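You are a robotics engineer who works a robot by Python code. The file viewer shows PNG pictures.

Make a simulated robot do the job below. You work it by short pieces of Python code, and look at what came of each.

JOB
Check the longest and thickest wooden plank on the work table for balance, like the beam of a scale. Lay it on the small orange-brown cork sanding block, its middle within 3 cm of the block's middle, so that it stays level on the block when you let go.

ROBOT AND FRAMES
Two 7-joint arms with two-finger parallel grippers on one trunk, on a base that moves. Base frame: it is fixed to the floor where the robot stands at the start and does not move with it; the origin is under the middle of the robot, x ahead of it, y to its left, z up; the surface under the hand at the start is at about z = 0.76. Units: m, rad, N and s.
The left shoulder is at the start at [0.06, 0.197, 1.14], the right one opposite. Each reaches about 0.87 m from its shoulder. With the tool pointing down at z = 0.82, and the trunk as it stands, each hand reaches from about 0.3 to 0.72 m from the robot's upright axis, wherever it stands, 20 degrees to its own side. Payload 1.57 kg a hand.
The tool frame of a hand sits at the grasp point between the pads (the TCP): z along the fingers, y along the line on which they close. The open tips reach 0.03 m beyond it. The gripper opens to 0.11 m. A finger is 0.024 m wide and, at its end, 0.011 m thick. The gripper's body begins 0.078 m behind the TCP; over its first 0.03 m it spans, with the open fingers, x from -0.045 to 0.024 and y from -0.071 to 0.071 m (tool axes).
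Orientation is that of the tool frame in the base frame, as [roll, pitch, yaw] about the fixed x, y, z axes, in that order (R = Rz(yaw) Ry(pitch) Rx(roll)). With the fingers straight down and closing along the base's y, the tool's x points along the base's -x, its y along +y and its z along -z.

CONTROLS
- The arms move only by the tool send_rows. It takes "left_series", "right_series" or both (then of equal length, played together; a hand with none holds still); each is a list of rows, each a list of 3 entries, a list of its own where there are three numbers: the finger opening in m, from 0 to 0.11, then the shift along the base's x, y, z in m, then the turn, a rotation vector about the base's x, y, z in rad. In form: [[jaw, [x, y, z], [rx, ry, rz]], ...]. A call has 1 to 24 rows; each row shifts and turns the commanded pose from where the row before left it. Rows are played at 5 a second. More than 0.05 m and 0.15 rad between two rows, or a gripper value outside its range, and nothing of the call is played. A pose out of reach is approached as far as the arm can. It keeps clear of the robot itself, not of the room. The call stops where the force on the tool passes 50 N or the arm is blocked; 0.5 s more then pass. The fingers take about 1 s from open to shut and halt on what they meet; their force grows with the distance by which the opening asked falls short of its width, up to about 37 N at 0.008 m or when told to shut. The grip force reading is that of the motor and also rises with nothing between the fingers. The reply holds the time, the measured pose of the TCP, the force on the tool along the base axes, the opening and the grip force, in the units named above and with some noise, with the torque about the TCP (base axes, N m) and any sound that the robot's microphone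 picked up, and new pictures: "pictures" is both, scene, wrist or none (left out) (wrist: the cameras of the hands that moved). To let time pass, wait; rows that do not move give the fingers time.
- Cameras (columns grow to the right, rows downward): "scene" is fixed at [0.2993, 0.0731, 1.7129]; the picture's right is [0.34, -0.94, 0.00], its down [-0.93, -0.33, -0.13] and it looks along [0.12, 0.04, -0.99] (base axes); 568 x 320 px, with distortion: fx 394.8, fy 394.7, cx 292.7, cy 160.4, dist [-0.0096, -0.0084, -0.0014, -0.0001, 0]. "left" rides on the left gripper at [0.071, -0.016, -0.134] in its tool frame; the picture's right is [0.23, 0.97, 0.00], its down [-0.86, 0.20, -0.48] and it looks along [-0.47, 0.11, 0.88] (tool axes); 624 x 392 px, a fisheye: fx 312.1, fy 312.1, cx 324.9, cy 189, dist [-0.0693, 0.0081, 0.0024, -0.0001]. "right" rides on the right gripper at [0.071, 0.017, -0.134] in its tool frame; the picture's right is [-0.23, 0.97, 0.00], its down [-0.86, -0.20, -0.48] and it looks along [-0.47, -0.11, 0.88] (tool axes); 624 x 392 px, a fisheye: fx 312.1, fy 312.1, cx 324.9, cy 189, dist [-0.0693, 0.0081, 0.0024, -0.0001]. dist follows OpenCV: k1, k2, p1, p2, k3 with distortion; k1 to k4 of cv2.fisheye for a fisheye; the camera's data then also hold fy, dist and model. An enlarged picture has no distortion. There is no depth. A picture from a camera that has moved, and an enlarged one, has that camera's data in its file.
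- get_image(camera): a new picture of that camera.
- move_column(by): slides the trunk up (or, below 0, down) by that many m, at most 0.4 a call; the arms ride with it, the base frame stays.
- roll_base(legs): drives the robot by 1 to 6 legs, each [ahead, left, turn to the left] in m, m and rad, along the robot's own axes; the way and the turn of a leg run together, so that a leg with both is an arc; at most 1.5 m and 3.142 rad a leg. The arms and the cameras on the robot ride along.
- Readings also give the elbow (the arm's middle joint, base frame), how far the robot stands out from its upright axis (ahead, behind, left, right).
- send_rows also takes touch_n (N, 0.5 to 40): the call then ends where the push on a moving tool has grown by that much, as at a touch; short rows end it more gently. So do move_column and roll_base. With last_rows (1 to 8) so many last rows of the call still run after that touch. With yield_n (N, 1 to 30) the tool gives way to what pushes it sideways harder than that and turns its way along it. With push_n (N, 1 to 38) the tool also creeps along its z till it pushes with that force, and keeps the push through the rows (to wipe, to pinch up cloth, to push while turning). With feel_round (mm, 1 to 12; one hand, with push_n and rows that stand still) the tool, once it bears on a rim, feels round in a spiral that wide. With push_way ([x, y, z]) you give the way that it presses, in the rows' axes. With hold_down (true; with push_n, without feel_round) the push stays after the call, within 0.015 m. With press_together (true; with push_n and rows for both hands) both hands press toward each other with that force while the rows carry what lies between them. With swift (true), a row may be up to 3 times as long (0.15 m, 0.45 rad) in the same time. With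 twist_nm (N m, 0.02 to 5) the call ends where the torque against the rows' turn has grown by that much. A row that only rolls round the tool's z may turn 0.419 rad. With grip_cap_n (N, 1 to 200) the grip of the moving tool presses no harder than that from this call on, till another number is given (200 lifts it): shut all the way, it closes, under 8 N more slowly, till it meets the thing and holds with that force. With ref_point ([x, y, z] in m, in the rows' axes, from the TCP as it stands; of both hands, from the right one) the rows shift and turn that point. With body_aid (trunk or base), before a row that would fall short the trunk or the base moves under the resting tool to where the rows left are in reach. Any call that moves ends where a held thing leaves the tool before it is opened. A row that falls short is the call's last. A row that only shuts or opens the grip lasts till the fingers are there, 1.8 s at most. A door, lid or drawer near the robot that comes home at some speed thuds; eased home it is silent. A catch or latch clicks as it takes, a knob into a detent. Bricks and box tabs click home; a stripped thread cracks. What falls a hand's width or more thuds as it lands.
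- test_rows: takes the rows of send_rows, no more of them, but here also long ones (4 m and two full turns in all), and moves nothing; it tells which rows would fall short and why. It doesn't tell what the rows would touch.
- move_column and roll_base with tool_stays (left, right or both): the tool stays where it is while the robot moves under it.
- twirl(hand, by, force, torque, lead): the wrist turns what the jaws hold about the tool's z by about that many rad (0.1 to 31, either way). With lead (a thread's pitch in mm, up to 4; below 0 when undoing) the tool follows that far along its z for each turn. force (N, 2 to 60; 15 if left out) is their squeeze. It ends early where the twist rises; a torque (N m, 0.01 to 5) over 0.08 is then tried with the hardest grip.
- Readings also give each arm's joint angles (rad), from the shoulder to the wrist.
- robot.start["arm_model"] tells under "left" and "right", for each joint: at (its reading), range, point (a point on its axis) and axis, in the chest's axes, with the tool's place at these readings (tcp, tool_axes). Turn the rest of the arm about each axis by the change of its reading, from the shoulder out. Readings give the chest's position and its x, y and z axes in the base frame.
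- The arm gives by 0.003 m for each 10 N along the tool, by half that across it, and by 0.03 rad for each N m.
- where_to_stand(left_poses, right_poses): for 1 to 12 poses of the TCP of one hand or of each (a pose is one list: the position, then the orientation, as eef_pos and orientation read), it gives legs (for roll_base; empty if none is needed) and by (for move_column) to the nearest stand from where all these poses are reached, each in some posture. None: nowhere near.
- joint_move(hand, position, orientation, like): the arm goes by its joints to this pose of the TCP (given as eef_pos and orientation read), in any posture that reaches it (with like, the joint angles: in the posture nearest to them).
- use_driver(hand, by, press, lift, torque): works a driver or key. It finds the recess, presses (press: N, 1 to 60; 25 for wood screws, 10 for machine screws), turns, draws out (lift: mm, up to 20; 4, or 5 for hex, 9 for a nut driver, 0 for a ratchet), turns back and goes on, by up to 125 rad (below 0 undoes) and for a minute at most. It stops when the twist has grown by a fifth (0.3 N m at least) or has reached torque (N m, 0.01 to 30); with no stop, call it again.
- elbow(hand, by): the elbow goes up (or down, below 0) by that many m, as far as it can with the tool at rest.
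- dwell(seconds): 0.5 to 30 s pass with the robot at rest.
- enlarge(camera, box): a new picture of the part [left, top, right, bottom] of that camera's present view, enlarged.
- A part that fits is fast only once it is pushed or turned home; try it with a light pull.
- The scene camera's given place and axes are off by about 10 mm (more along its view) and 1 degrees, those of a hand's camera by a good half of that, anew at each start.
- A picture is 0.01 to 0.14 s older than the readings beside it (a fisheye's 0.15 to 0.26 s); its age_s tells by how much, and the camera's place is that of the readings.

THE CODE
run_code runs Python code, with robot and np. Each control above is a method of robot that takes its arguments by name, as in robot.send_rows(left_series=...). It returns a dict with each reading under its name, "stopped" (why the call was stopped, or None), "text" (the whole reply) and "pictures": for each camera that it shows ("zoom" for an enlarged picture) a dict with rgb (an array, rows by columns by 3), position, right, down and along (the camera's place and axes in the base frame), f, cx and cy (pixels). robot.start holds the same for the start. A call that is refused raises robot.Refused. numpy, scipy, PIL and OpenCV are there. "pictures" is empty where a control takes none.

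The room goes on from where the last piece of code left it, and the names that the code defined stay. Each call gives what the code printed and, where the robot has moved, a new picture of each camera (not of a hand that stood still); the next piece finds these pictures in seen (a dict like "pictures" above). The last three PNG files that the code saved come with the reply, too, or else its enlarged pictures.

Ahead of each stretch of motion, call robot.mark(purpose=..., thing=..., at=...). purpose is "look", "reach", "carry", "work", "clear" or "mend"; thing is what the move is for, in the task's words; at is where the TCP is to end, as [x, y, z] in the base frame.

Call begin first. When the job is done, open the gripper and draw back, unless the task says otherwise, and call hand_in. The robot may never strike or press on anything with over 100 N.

Request:
begin()

```text
The code runs in /workdir/runs/start0.
time: 0.0
left_eef_pos: [0.4098, 0.3994, 0.9691]
left_orientation: [-3.14, 0.0, -3.14]
left_force: [0.6, 0.2, -0.3]
left_moment: [0.01, 0.0, -0.02]
left_grip_width: 0.1101
left_gripper_force: 0.0
left_joint angles: [0.517, 0.417, -0.01, 1.944, 0.007, 0.778, -0.531]
left_elbow: [0.1995, 0.2751, 1.4108]
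right_eef_pos: [0.5285, -0.0563, 0.9877]
right_orientation: [-3.141, 0.001, 3.142]
right_force: [-0.9, 0.3, -0.4]
right_moment: [-0.01, -0.03, -0.02]
right_grip_width: 0.1099
right_gripper_force: 0.1
right_joint angles: [-0.384, 0.623, -0.129, 1.532, 0.089, 0.99, 0.229]
right_elbow: [0.2567, -0.1224, 1.3712]
trunk travel left (down, up): [-0.635, 0.355]
robot x, y, heading: [-0.0012, -0.0017, -0.002]
stands out: [0.577, 0.29, 0.471, 0.283]
chest position: [0.0023, 0.0011, 1.1391]
chest axes: [[1.0, 0.0, -0.0023], [0.0, 1.0, -0.0013], [0.0023, 0.0013, 1.0]]
at 0 s; pictures: scene, right, left
```

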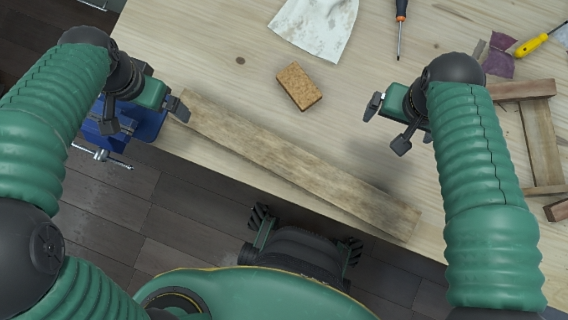

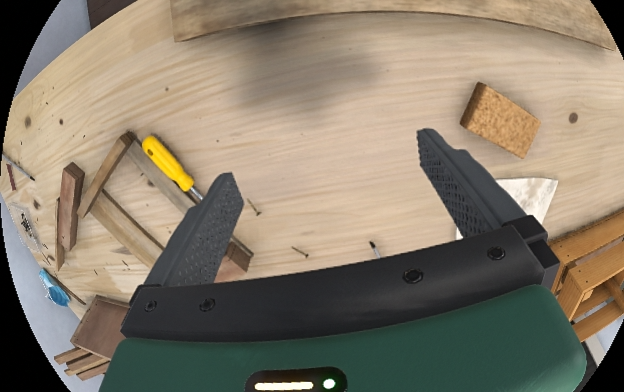

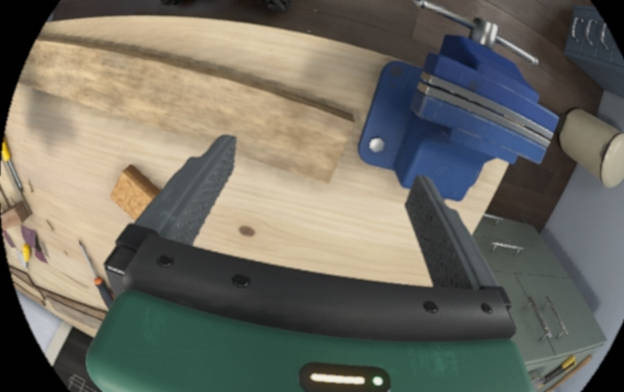

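```python
import numpy as np, cv2
from PIL import Image
print(robot.start.keys())
for k,p in robot.start['pictures'].items():
    print(k,{a:(b if a!='rgb' else b.shape) for a,b in p.items()})
print(robot.start['arm_model'])
s=robot.get_image(camera='scene')['pictures']['scene']
Image.fromarray(s['rgb']).resize((1704,960),Image.LANCZOS).save('scene.png')
z1=robot.enlarge(camera='scene',box=[150,40,350,200])
z2=robot.enlarge(camera='scene',box=[300,130,460,270])
for i,z in enumerate([z1,z2]):
    p=z['pictures']['zoom']; print({a:(b if a!='rgb' else b.shape) for a,b in p.items()})
    Image.fromarray(p['rgb']).save(f'z{i}.png')
```

```text
dict_keys(['stopped', 'text', 'time', 'left_eef_pos', 'left_orientation', 'left_force', 'left_moment', 'left_grip_width', 'left_gripper_force', 'left_joint angles', 'left_elbow', 'right_eef_pos', 'right_orientation', 'right_force', 'right_moment', 'right_grip_width', 'right_gripper_force', 'right_joint angles', 'right_elbow', 'trunk travel left (down, up)', 'robot x, y, heading', 'stands out', 'chest position', 'chest axes', 'pictures', 'arm_model'])
scene {'position': array([0.2993, 0.0731, 1.7129]), 'right': array([ 0.3354, -0.9421,  0.    ]), 'down': array([-0.9345, -0.3328, -0.1261]), 'along': array([ 0.1188,  0.0423, -0.992 ]), 'f': 394.8, 'cx': 292.7, 'cy': 160.4, 'fy': 394.7, 'dist': array([-0.0096, -0.0084, -0.0014, -0.0001,  0.    ]), 'model': 'radial', 'age_s': 0.087, 'rgb': (320, 568, 3)}
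right {'position': array([ 0.4573, -0.0412,  1.1205]), 'right': array([ 0.2269,  0.9739, -0.0039]), 'down': array([ 0.8557, -0.1974,  0.4785]), 'along': array([ 0.4652, -0.1118, -0.8781]), 'f': 312.1, 'cx': 324.9, 'cy': 189.0, 'fy': 312.1, 'dist': array([-0.0693,  0.0081,  0.0024, -0.0001]), 'model': 'fisheye', 'age_s': 0.219, 'rgb': (392, 624, 3)}
left {'position': array([0.3393, 0.383 , 1.1035]), 'right': array([-2.259e-01,  9.741e-01, -1.000e-04]), 'down': array([0.8558, 0.1985, 0.4778]), 'along': array([ 0.4654,  0.1079, -0.8785]), 'f': 312.1, 'cx': 324.9, 'cy': 189.0, 'fy': 312.1, 'dist': array([-0.0693,  0.0081,  0.0024, -0.0001]), 'model': 'fisheye', 'age_s': 0.242, 'rgb': (392, 624, 3)}
{'left': {'at': [0.51592, 0.41626, -0.01047, 1.94447, 0.00698, 0.77842, -0.5311], 'range': [[-2.25147, 2.25147], [-0.31416, 2.70526], [-2.56563, 2.56563], [0.03491, 2.56563], [-2.86234, 2.86234], [-2.00713, 2.00713], [-3.00197, 3.00197]], 'point': [[0.0576, 0.1958, -0.0986], [0.0574, 0.1957, 0.0014], [0.09, 0.2142, 0.0867], [0.1941, 0.2737, 0.2715], [0.2762, 0.3215, 0.2264], [0.4043, 0.3965, 0.0774], [0.4047, 0.3966, 0.0074]], 'axis': [[-0.0023, -0.0013, 1.0], [-0.4933, 0.8699, 0.0], [-0.3497, -0.1983, -0.9156], [-0.5015, 0.8651, 0.0042], [-0.6091, -0.3565, 0.7084], [-0.5058, 0.8627, -0.0007], [-0.0047, -0.0019, 1.0]], 'slides': [False, False, False, False, False, False, False], 'tcp': [0.4055, 0.397, -0.1656], 'tool_axes': [[-1.0, 0.0008, -0.0047], [0.0008, 1.0, 0.002], [0.0047, 0.0019, -1.0]]}, 'right': {'at': [-0.38397, 0.62273, -0.12985, 1.53275, 0.08901, 0.99047, 0.22951], 'range': [[-2.25147, 2.25147], [-0.31416, 2.70526], [-2.56563, 2.56563], [0.03491, 2.56563], [-2.86234, 2.86234], [-2.00713, 2.00713], [-3.00197, 3.00197]], 'point': [[0.0576, -0.1985, -0.0992], [0.0574, -0.1987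, 0.0008], [0.1076, -0.1784, 0.0767], [0.2531, -0.1247, 0.2332], [0.3519, -0.0983, 0.2089], [0.5237, -0.0583, 0.0943], [0.524, -0.0582, 0.0243]], 'axis': [[0.0023, 0.0013, -1.0], [-0.3745, 0.9272, 0.0003], [0.5389, 0.2174, 0.8139], [-0.2737, 0.9589, -0.0749], [0.8166, 0.1905, -0.5449], [-0.2274, 0.9738, -0.0003], [0.004, 0.0007, -1.0]], 'slides': [False, False, False, False, False, False, False], 'tcp': [0.5247, -0.0581, -0.1487], 'tool_axes': [[-1.0, 0.0001, -0.004], [0.0001, 1.0, 0.0007], [0.004, 0.0007, -1.0]]}}
{'position': array([0.2993, 0.0731, 1.7129]), 'right': array([ 0.3354, -0.9421,  0.    ]), 'down': array([-0.9345, -0.3328, -0.1261]), 'along': array([ 0.1188,  0.0423, -0.992 ]), 'f': 786.3, 'cx': 369.1, 'cy': 239.9, 'age_s': 0.087, 'rgb': (319, 568, 3)}
{'position': array([0.2993, 0.0731, 1.7129]), 'right': array([ 0.3354, -0.9421,  0.    ]), 'down': array([-0.9345, -0.3328, -0.1261]), 'along': array([ 0.1188,  0.0423, -0.992 ]), 'f': 896.3, 'cx': 85.0, 'cy': 68.9, 'age_s': 0.087, 'rgb': (319, 568, 3)}
at 0 s; pictures: scene.png, z0.png, z1.png
```

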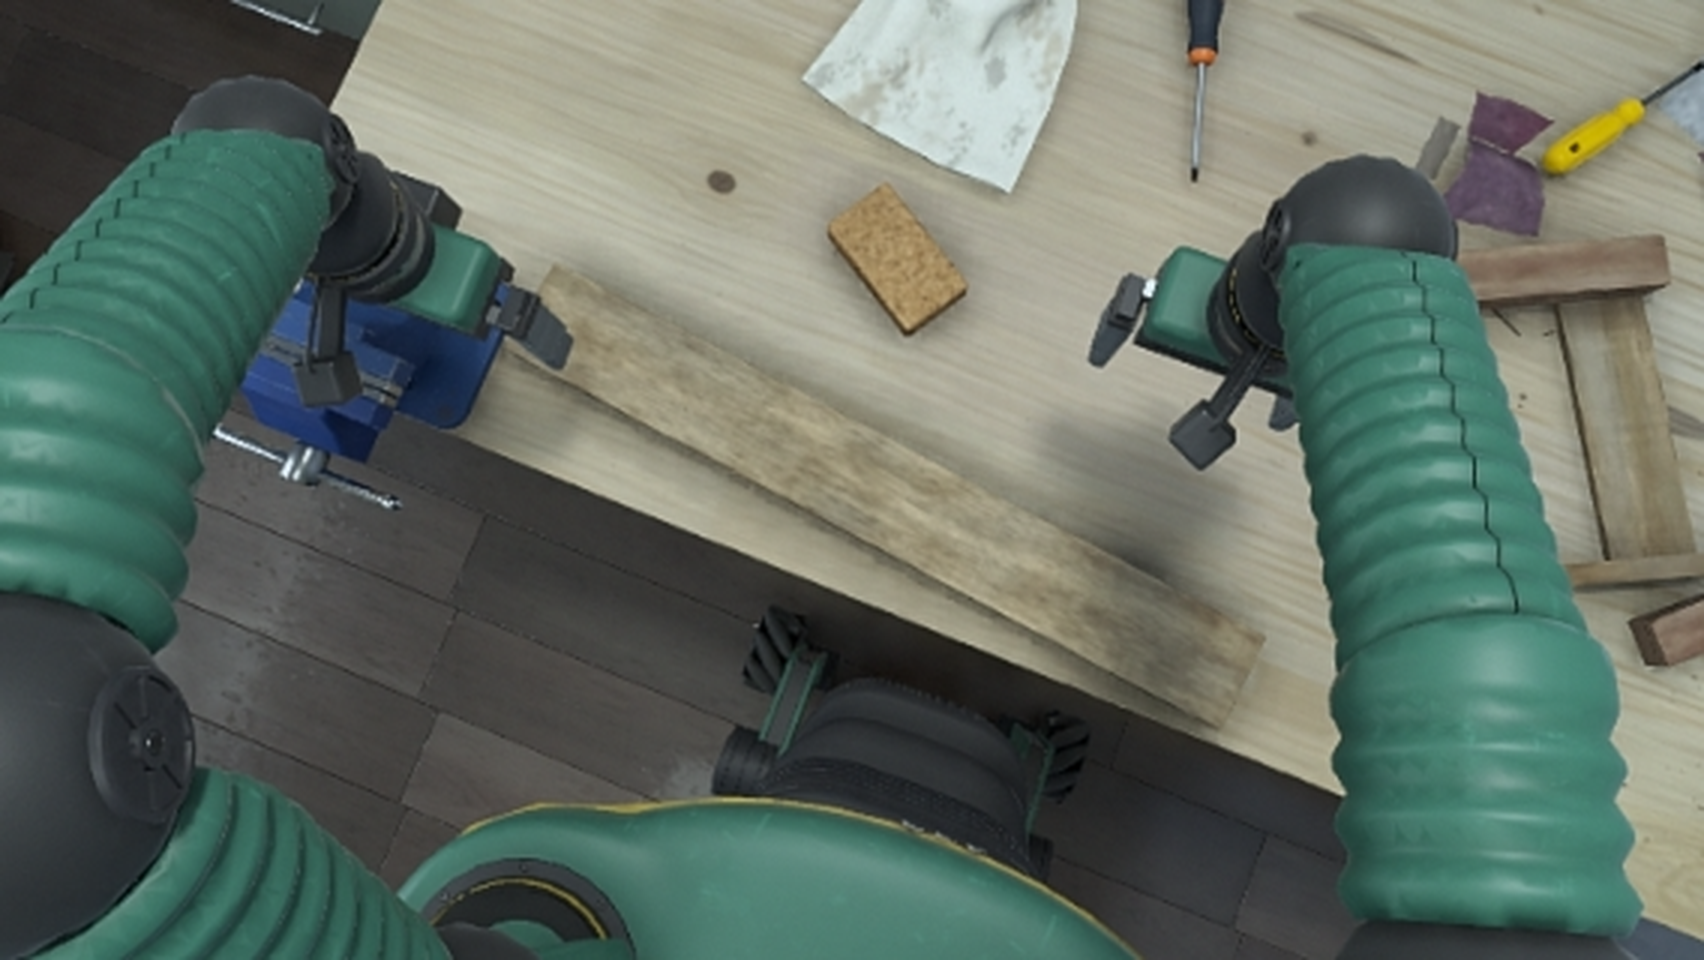

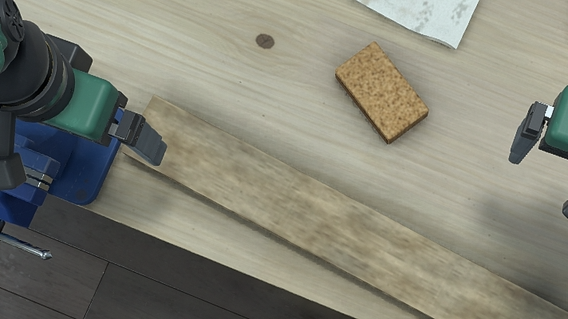

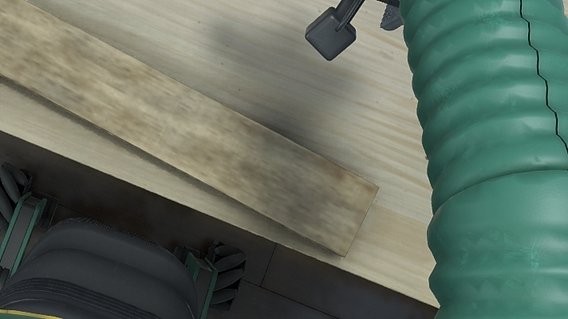

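```python
def zoom(cam,box,name=None,scale=2):
    p=robot.enlarge(camera=cam,box=box)['pictures']['zoom']
    if name:
        im=Image.fromarray(p['rgb']); im.resize((im.width*scale,im.height*scale),Image.LANCZOS).save(name)
    return p
def ray(p,u,v):
    m=p.get('model')
    K=np.array([[p['f'],0,p['cx']],[0,p.get('fy',p['f']),p['cy']],[0,0,1.]])
    pt=np.array([[[u,v]]],float)
    if m=='fisheye': x,y=cv2.fisheye.undistortPoints(pt,K,np.array(p['dist']))[0,0]
    elif m=='radial': x,y=cv2.undistortPoints(pt,K,np.array(p['dist']))[0,0]
    else: x,y=(u-p['cx'])/p['f'],(v-p['cy'])/p['f']
    d=x*np.array(p['right'])+y*np.array(p['down'])+np.array(p['along'])
    return np.array(p['position']),d/np.linalg.norm(d)
def onz(p,u,v,z):
    o,d=ray(p,u,v); return o+d*(z-o[2])/d[2]
def tri(rs):
    A=np.zeros((3,3));b=np.zeros(3)
    for o,d in rs:
        M=np.eye(3)-np.outer(d,d);A+=M;b+=M@o
    x=np.linalg.solve(A,b)
    return x,[float(np.linalg.norm((np.eye(3)-np.outer(d,d))@(x-o))) for o,d in rs]
def proj(p,X):
    d=np.array(X)-p['position']; c=np.array([d@p['right'],d@p['down'],d@p['along']])
    m=p.get('model')
    K=np.array([[p['f'],0,p['cx']],[0,p.get('fy',p['f']),p['cy']],[0,0,1.]])
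    if m=='fisheye': return cv2.fisheye.projectPoints(c.reshape(1,1,3),np.zeros(3),np.zeros(3),K,np.array(p['dist']))[0][0,0]
    if m=='radial': return cv2.projectPoints(c.reshape(1,1,3),np.zeros(3),np.zeros(3),K,np.array(p['dist']))[0][0,0]
    return np.array([c[0]/c[2]*p['f']+p['cx'],c[1]/c[2]*p['f']+p['cy']])
sA=zoom('scene',[140,75,236,129],'a.png')
sB=zoom('scene',[360,195,456,249],'b.png')
sC=zoom('scene',[252,60,348,114],'c.png')
```

```text
at 0 s; pictures: a.png, b.png, c.png
```

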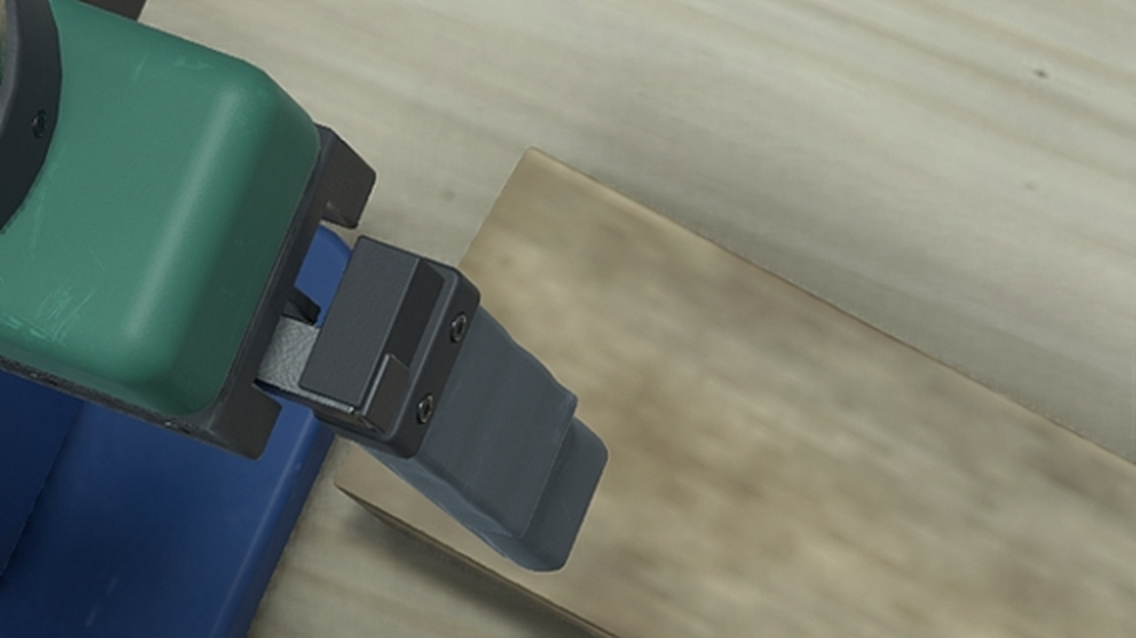

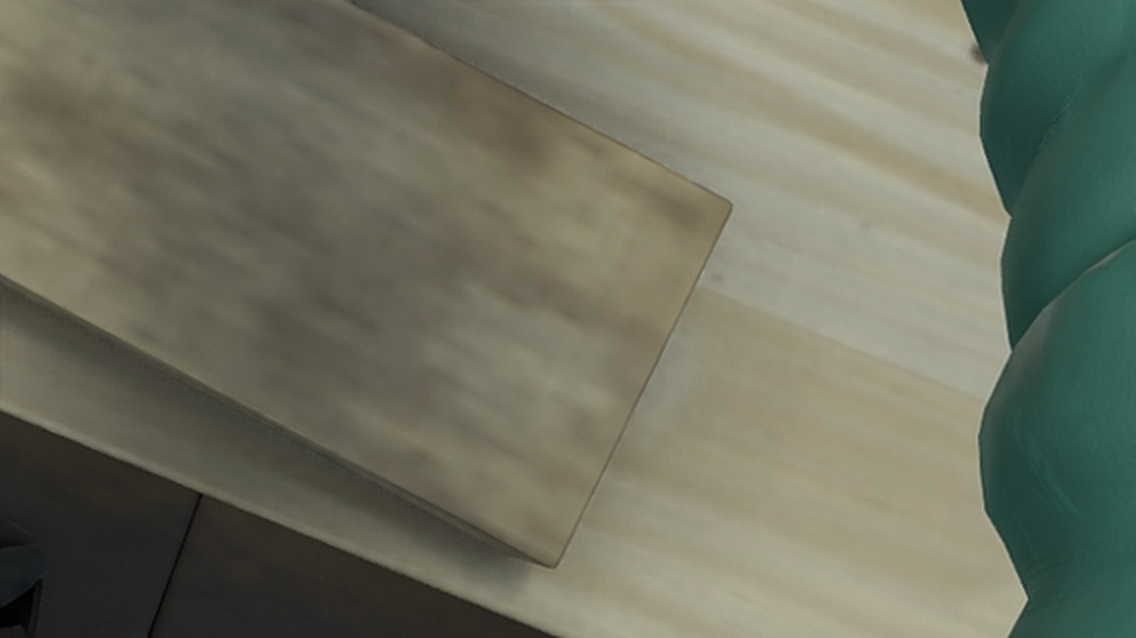

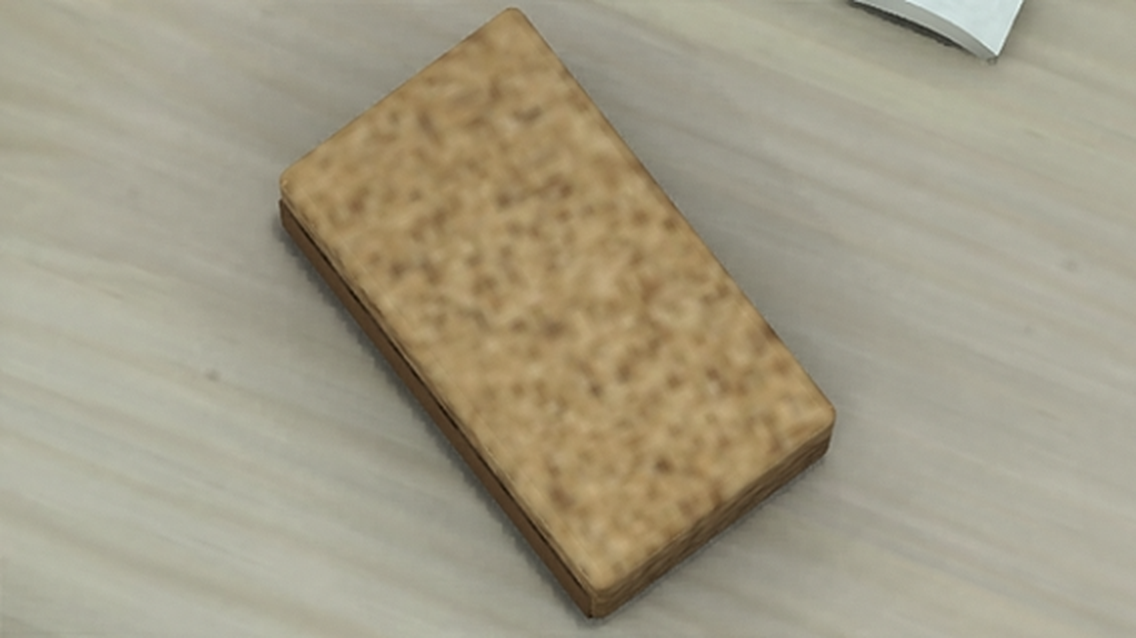

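```python
lA=zoom('left',[260,80,400,200],'d.png')
rB=zoom('right',[140,0,280,80],'e.png')
rC=zoom('right',[440,65,570,175],'f.png')
for p in (lA,rB,rC): print({a:(b if a!='rgb' else b.shape) for a,b in p.items()})
```

```text
{'position': array([0.3393, 0.383 , 1.1035]), 'right': array([-2.259e-01,  9.741e-01, -1.000e-04]), 'down': array([0.8558, 0.1985, 0.4778]), 'along': array([ 0.4654,  0.1079, -0.8785]), 'f': 1292.0, 'cx': 287.8, 'cy': 532.0, 'age_s': 0.242, 'rgb': (624, 624, 3)}
{'position': array([ 0.4573, -0.0412,  1.1205]), 'right': array([ 0.2269,  0.9739, -0.0039]), 'down': array([ 0.8557, -0.1974,  0.4785]), 'along': array([ 0.4652, -0.1118, -0.8781]), 'f': 877.3, 'cx': 757.9, 'cy': 861.9, 'age_s': 0.219, 'rgb': (624, 624, 3)}
{'position': array([ 0.4573, -0.0412,  1.1205]), 'right': array([ 0.2269,  0.9739, -0.0039]), 'down': array([ 0.8557, -0.1974,  0.4785]), 'along': array([ 0.4652, -0.1118, -0.8781]), 'f': 778.1, 'cx': -304.4, 'cy': 565.1, 'age_s': 0.219, 'rgb': (624, 624, 3)}
at 0 s; pictures: d.png, e.png, f.png
```

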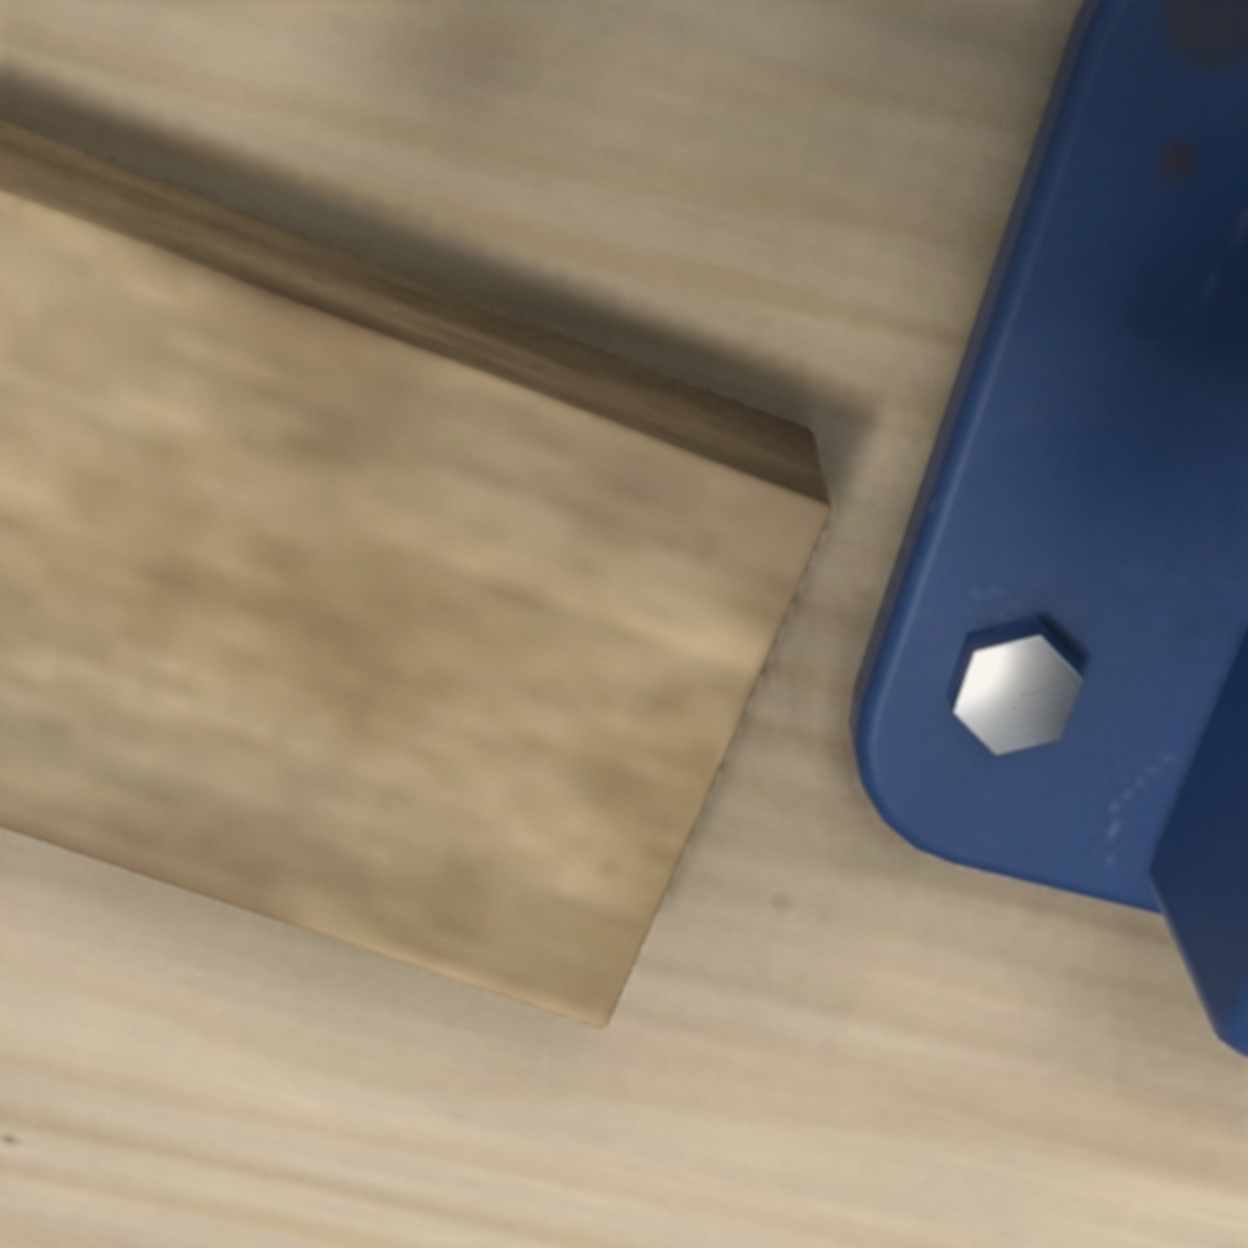

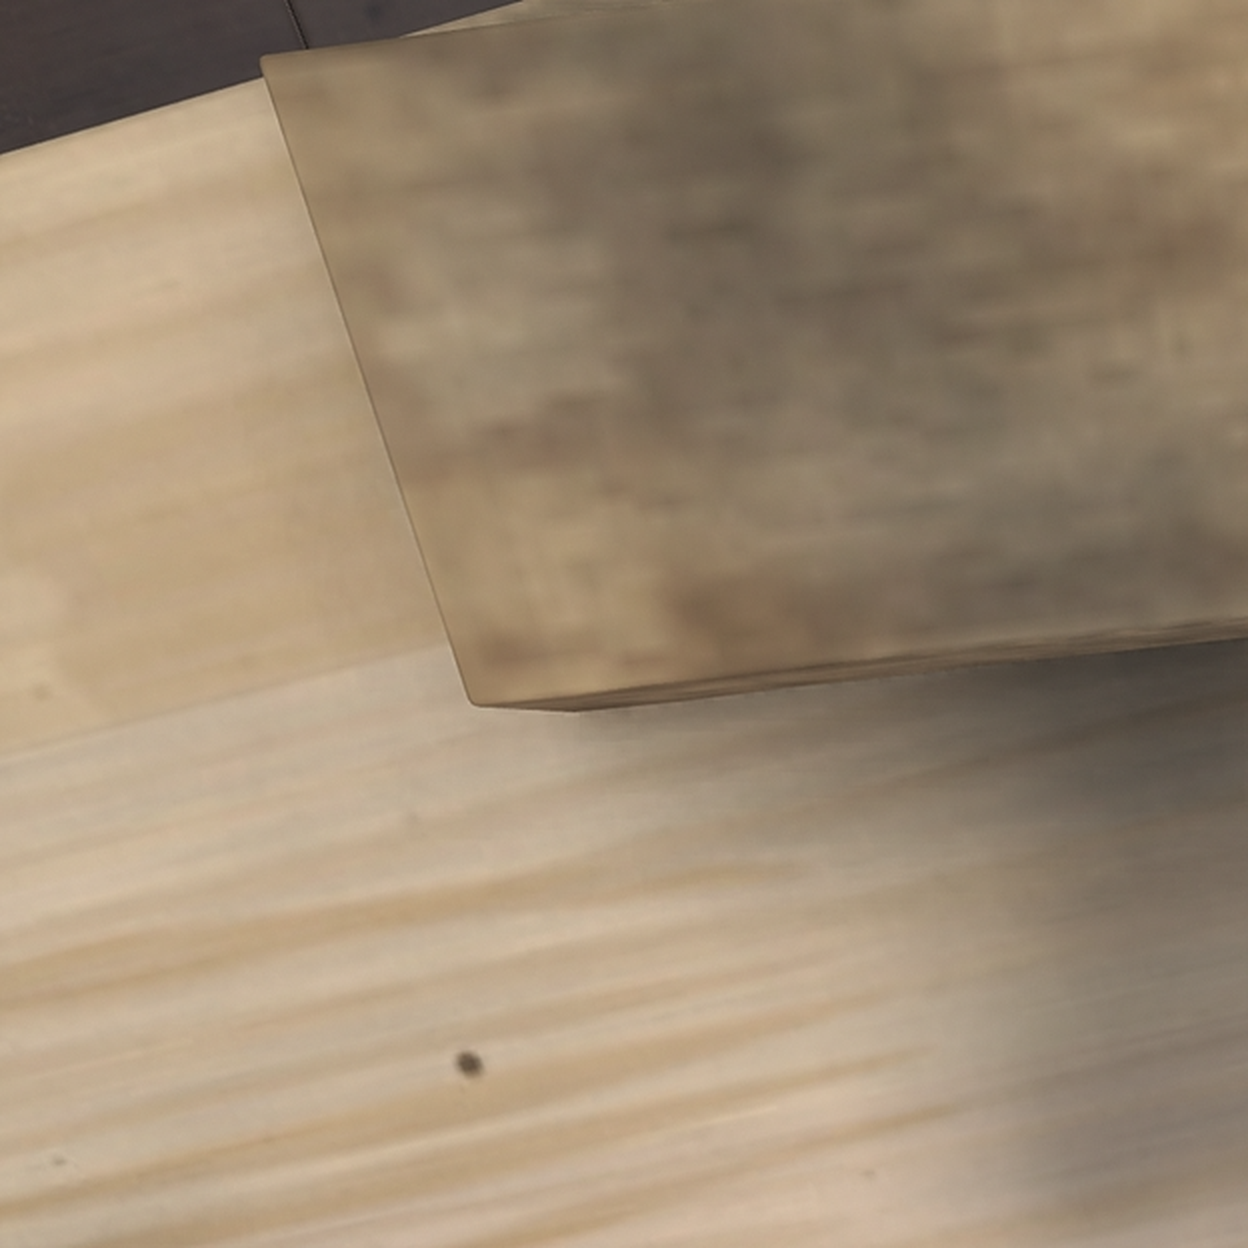

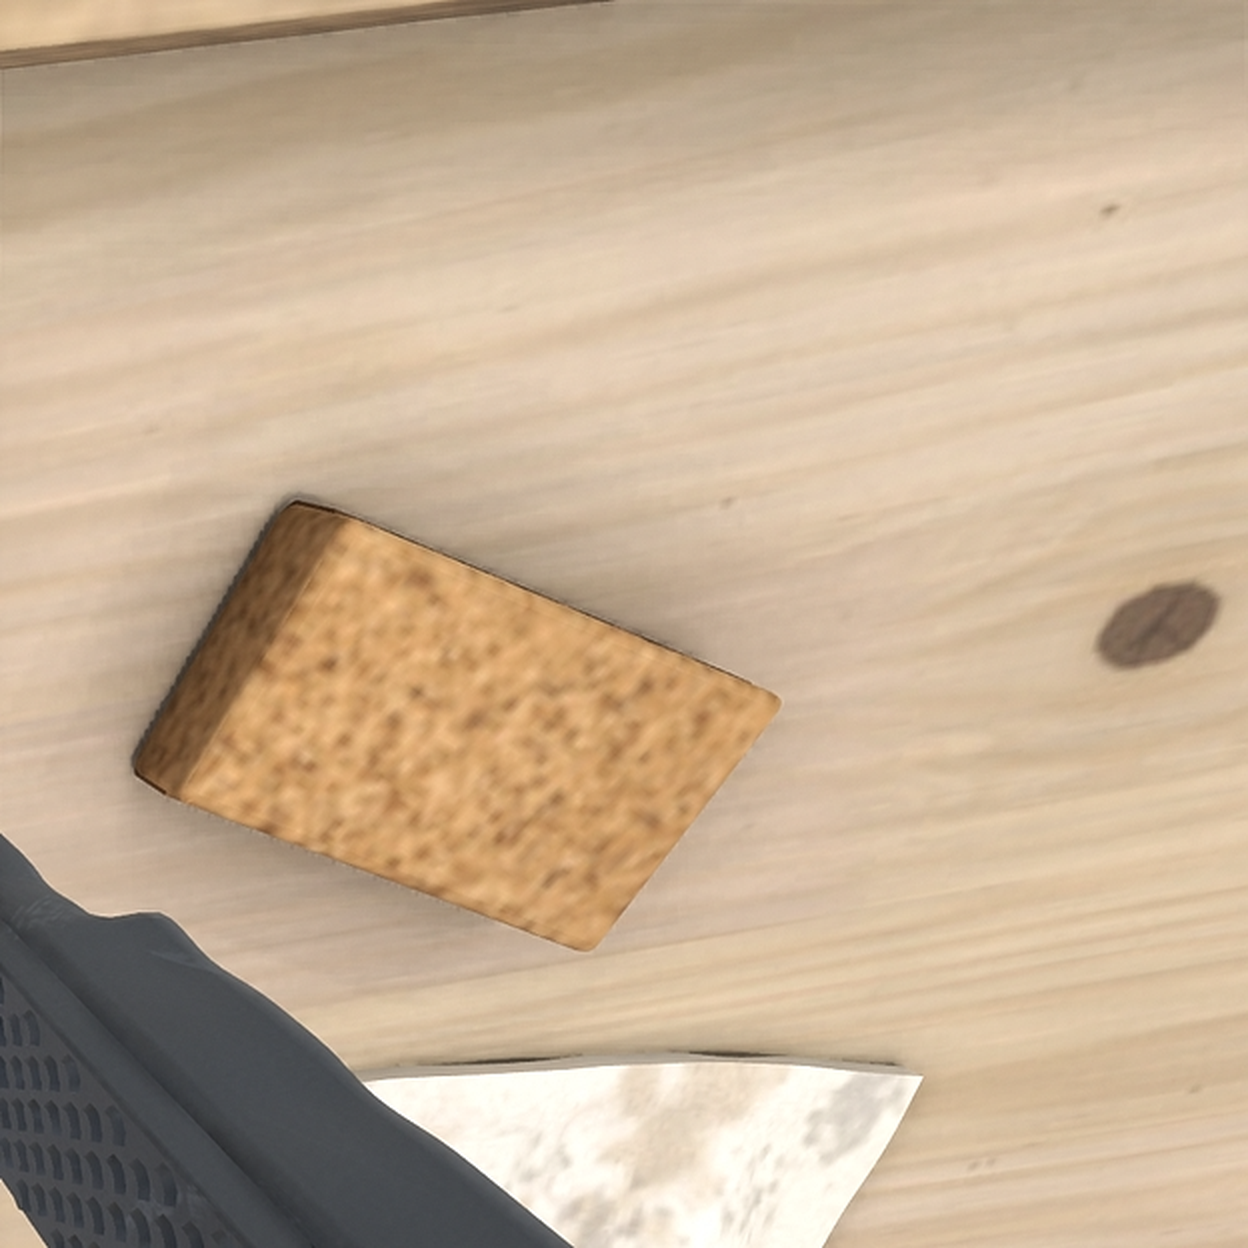

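```python
def R2(p,u,v,s=2): return ray(p,(u+.5)/s-.5,(v+.5)/s-.5)
def Z2(p,u,v,z,s=2): return onz(p,(u+.5)/s-.5,(v+.5)/s-.5,z)
np.set_printoptions(precision=4,suppress=True)
obs={
 'Lfar':[(sA,531,146),(lA,607,1027)],
 'Lnear':[(sA,334,484),(lA,830,504)],
 'Rfar':[(sB,734,205),(rB,470,705)],
 'Rnear':[(sB,555,569),(rB,260,58)],
 'b_near':[(sC,598,594),(rC,343,514)],
 'b_right':[(sC,838,412),(rC,182,798)],
 'b_far':[(sC,514,4),(rC,590,955)],
 'b_left':[(sC,276,182),(rC,784,699)],
}
P={}
for k,o in obs.items():
    x,e=tri([R2(*a) for a in o]);P[k]=x;print(k,x,np.round(e,4),[Z2(*a,0.785) for a in o])
print(Z2(lA,812,430,0.76),Z2(rB,578,711,0.76))
lC=zoom('left',[90,140,270,260],'a.png')
rD=zoom('right',[0,100,260,320],'b.png')
rA=zoom('right',[520,0,624,90],'c.png')
```

```text
Lfar [0.4921 0.4198 0.7955] [0.0049 0.0049] [array([0.4911, 0.4195, 0.785 ]), array([0.5013, 0.425 , 0.785 ])]
Lnear [0.4147 0.43   0.797 ] [0.0056 0.0056] [array([0.4115, 0.4311, 0.785 ]), array([0.4228, 0.4351, 0.785 ])]
Rfar [ 0.4019 -0.2269  0.7459] [0.0021 0.0021] [array([ 0.3965, -0.2131,  0.785 ]), array([ 0.4087, -0.2092,  0.785 ])]
Rnear [ 0.3178 -0.21    0.7574] [0.0009 0.0009] [array([ 0.3169, -0.201 ,  0.785 ]), array([ 0.3286, -0.198 ,  0.785 ])]
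b_near [0.5351 0.1309 0.7917] [0.0035 0.0035] [array([0.5331, 0.1313, 0.785 ]), array([0.5403, 0.1349, 0.785 ])]
b_right [0.583  0.0966 0.8026] [0.0028 0.0028] [array([0.5856, 0.0977, 0.785 ]), array([0.593 , 0.1039, 0.785 ])]
b_far [0.6428 0.1871 0.7975] [0.002 0.002] [array([0.6454, 0.1893, 0.785 ]), array([0.6522, 0.1957, 0.785 ])]
b_left [0.5931 0.221  0.7937] [0.0028 0.0028] [array([0.5929, 0.2227, 0.785 ]), array([0.5998, 0.2281, 0.785 ])]
[0.4202 0.4341 0.76  ] [ 0.4103 -0.2034  0.76  ]
at 0 s; pictures: a.png, b.png, c.png
```

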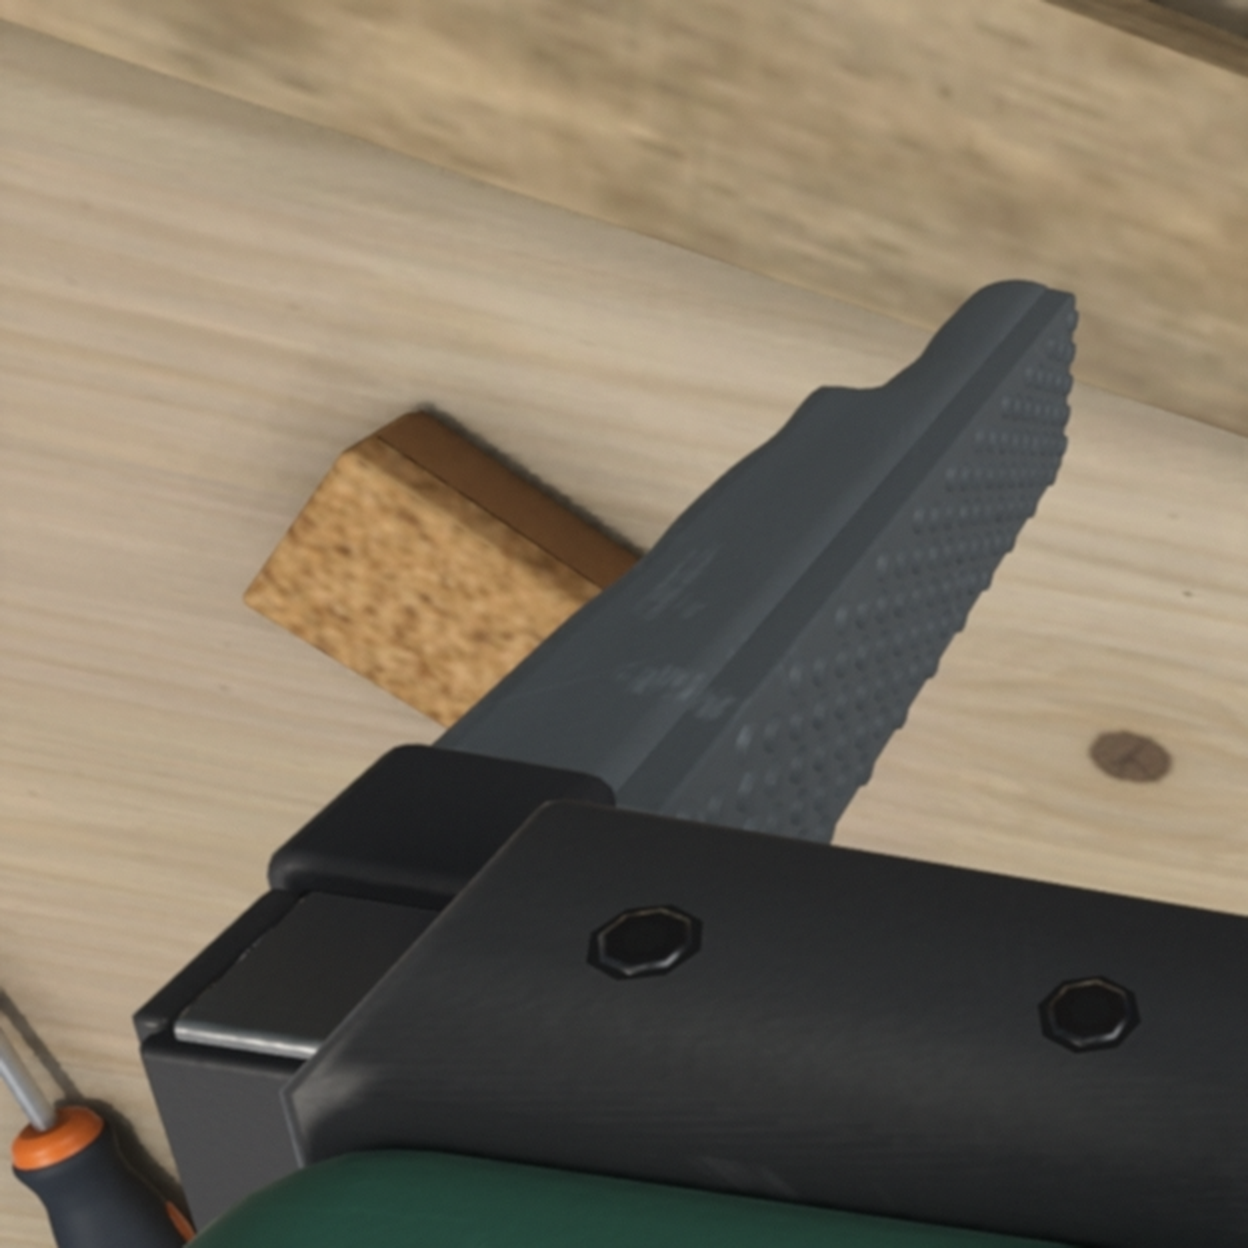

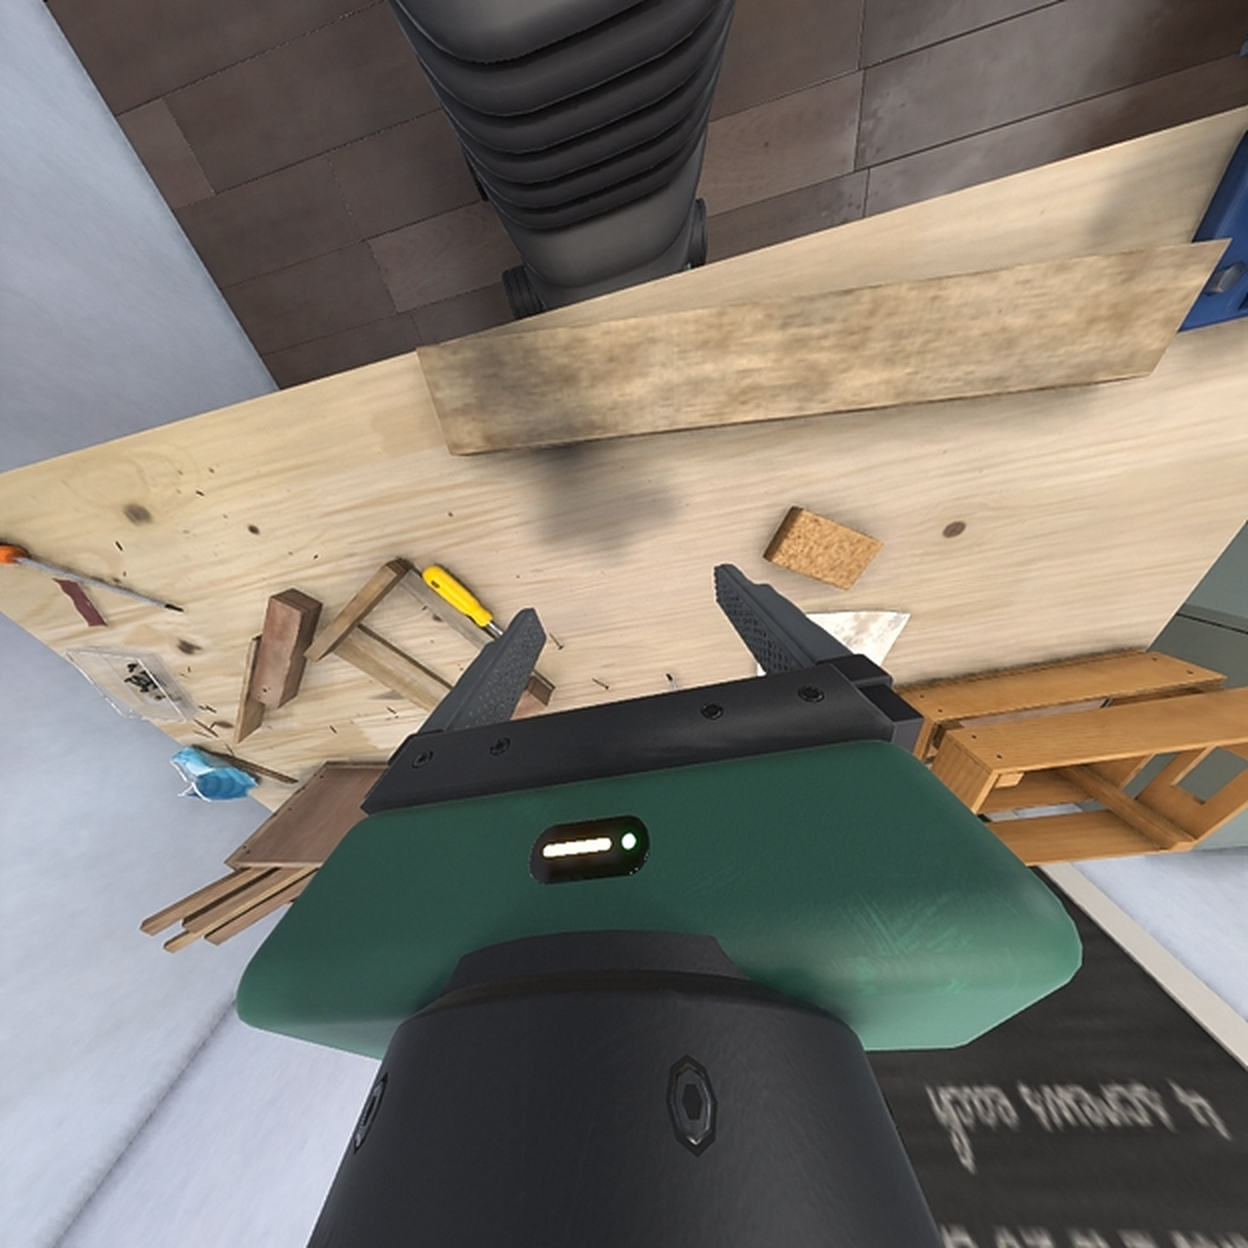

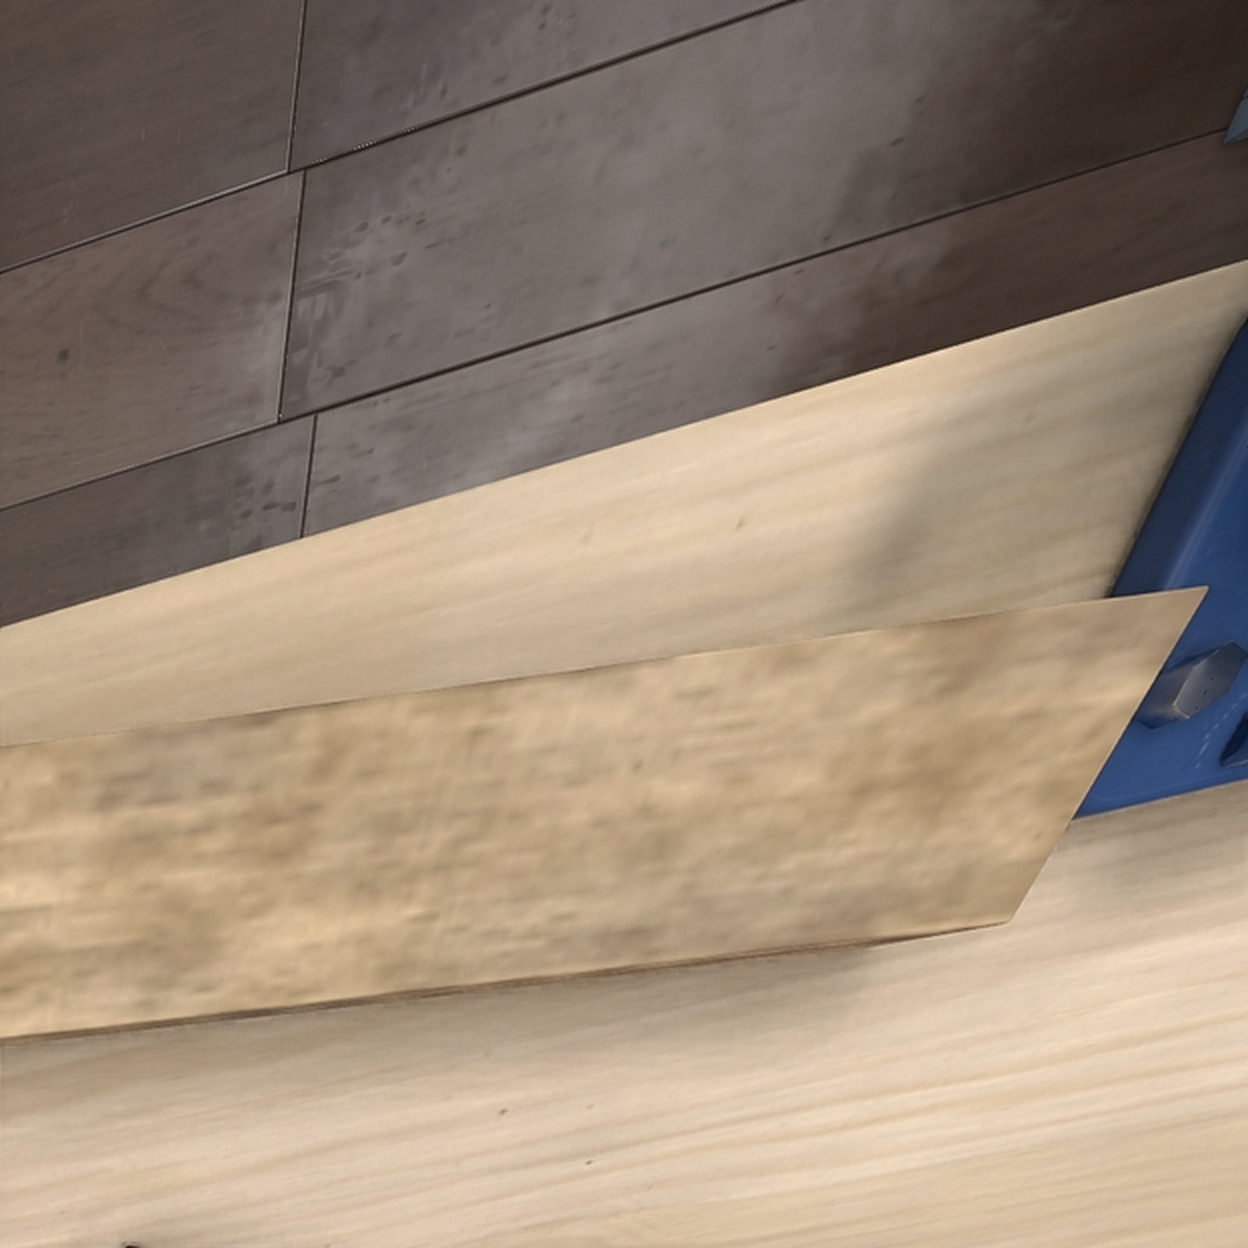

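```python
from scipy.optimize import least_squares
from scipy.spatial.transform import Rotation as Rot
S0=s
# observations: (cam id, picture, u, v, scale, point name)
O=[('s',sA,531,146,2,'Lfar'),('l',lA,607,1027,2,'Lfar'),('r',rA,1011,922,2,'Lfar'),
('s',sA,334,484,2,'Lnear'),('l',lA,830,504,2,'Lnear'),('r',rA,1209,586,2,'Lnear'),
('s',sB,734,205,2,'Rfar'),('r',rB,470,705,2,'Rfar'),('s',sB,555,569,2,'Rnear'),('r',rB,260,58,2,'Rnear'),
('l',lA,812,430,2,'Lnear_b'),('r',rB,578,711,2,'Rfar_b'),
('s',sC,598,594,2,'b_near'),('r',rC,343,514,2,'b_near'),('l',lC,346,450,2,'b_near'),
('s',sC,838,412,2,'b_right'),('r',rC,182,798,2,'b_right'),('l',lC,241,600,2,'b_right'),
('s',sC,514,4,2,'b_far'),('r',rC,590,955,2,'b_far'),('s',sC,276,182,2,'b_left'),('r',rC,784,699,2,'b_left'),
('r',rC,292,499,2,'b_near_b'),('r',rC,133,768,2,'b_right_b'),('l',lC,417,408,2,'b_near_b'),
('s',S0,721,181,3,'knot'),('r',rC,1158,625,2,'knot'),('l',lC,1130,757,2,'knot')]
def model(x):
    zt=x[0]; cx,cy,th,L,W,T=x[1:7]; bx,by,bt,bL,bW,bT=x[7:13]
    a=np.array([np.cos(th),np.sin(th),0]); n=np.array([np.sin(th),-np.cos(th),0]); c=np.array([cx,cy,zt+T])
    Q={'Lfar':c+a*L/2+n*W/2,'Lnear':c+a*L/2-n*W/2,'Rfar':c-a*L/2+n*W/2,'Rnear':c-a*L/2-n*W/2}
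    for k in list(Q): Q[k+'_b']=Q[k]-[0,0,T]
    a=np.array([np.cos(bt),np.sin(bt),0]); n=np.array([np.sin(bt),-np.cos(bt),0]); c=np.array([bx,by,zt+bT])
    B={'b_far':c+a*bL/2+n*bW/2,'b_left':c+a*bL/2-n*bW/2,'b_right':c-a*bL/2+n*bW/2,'b_near':c-a*bL/2-n*bW/2}
    for k in list(B): B[k+'_b']=B[k]-[0,0,bT]
    Q.update(B); Q['knot']=np.array([x[13],x[14],zt]); return Q
def corr(p,c):
    q=dict(p); M=np.array([p['right'],p['down'],p['along']]).T
    q['position']=p['position']+M@c[:3]; M2=M@Rot.from_rotvec(c[3:]).as_matrix()
    q['right'],q['down'],q['along']=M2.T; return q
ci={'s':15,'l':21,'r':27}
def res(x):
    Q=model(x); r=[]
    for c,p,u,v,sc,k in O:
        q=corr(p,x[ci[c]:ci[c]+6]); o,d=R2(q,u,v,sc); e=Q[k]-o; e=e-d*(e@d); r+=list(e/0.0007)
    r+=list(x[15:18]/[.007,.007,.012])+list(x[18:21]/.012)
    for i in (21,27): r+=list(x[i:i+3]/.004)+list(x[i+3:i+6]/.007)
    r.append((x[0]-0.76)/0.005)
    return np.array(r)
x0=np.r_[0.76,0.41,0.11,1.42,0.64,0.08,0.03,0.59,0.16,1.0,0.11,0.06,0.03,0.61,0.32,np.zeros(18)]
f=least_squares(res,x0); X=f.x; sd=np.sqrt(np.diag(np.linalg.inv(f.jac.T@f.jac)))
print(f.cost); print(X[:15]); print(sd[:15]); print(X[15:].reshape(3,6))
rDc=corr(rD,X[27:33])
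print('screwdriver',Z2(rDc,430,570,0.78),Z2(rDc,490,622,0.78),'nail',Z2(rDc,556,640,0.76),Z2(rDc,600,683,0.76),'frame',Z2(rDc,552,688,0.79))
lV=zoom('left',[350,20,570,220],'a.png')
sV=zoom('scene',[50,30,230,180],'b.png')
```

```text
14.72231605720741
[0.7566 0.4141 0.1145 1.4323 0.6308 0.0791 0.0349 0.599  0.1676 1.0007
 0.1093 0.0618 0.0254 0.6158 0.3299]
[0.0038 0.0031 0.0031 0.0045 0.0058 0.0009 0.0012 0.0037 0.0031 0.0058
 0.0012 0.0007 0.0008 0.004  0.0036]
[[-0.0002 -0.0119  0.0081 -0.0002 -0.0016 -0.0098]
 [-0.0014 -0.003  -0.0057 -0.0042 -0.0016  0.0029]
 [ 0.0014  0.0003  0.0013  0.0013 -0.0024  0.0048]]
screwdriver [ 0.5112 -0.2951  0.78  ] [ 0.5936 -0.2562  0.78  ] nail [ 0.651  -0.1888  0.76  ] [ 0.7424 -0.1483  0.76  ] frame [ 0.7116 -0.2102  0.79  ]
at 0 s; pictures: a.png, b.png
```

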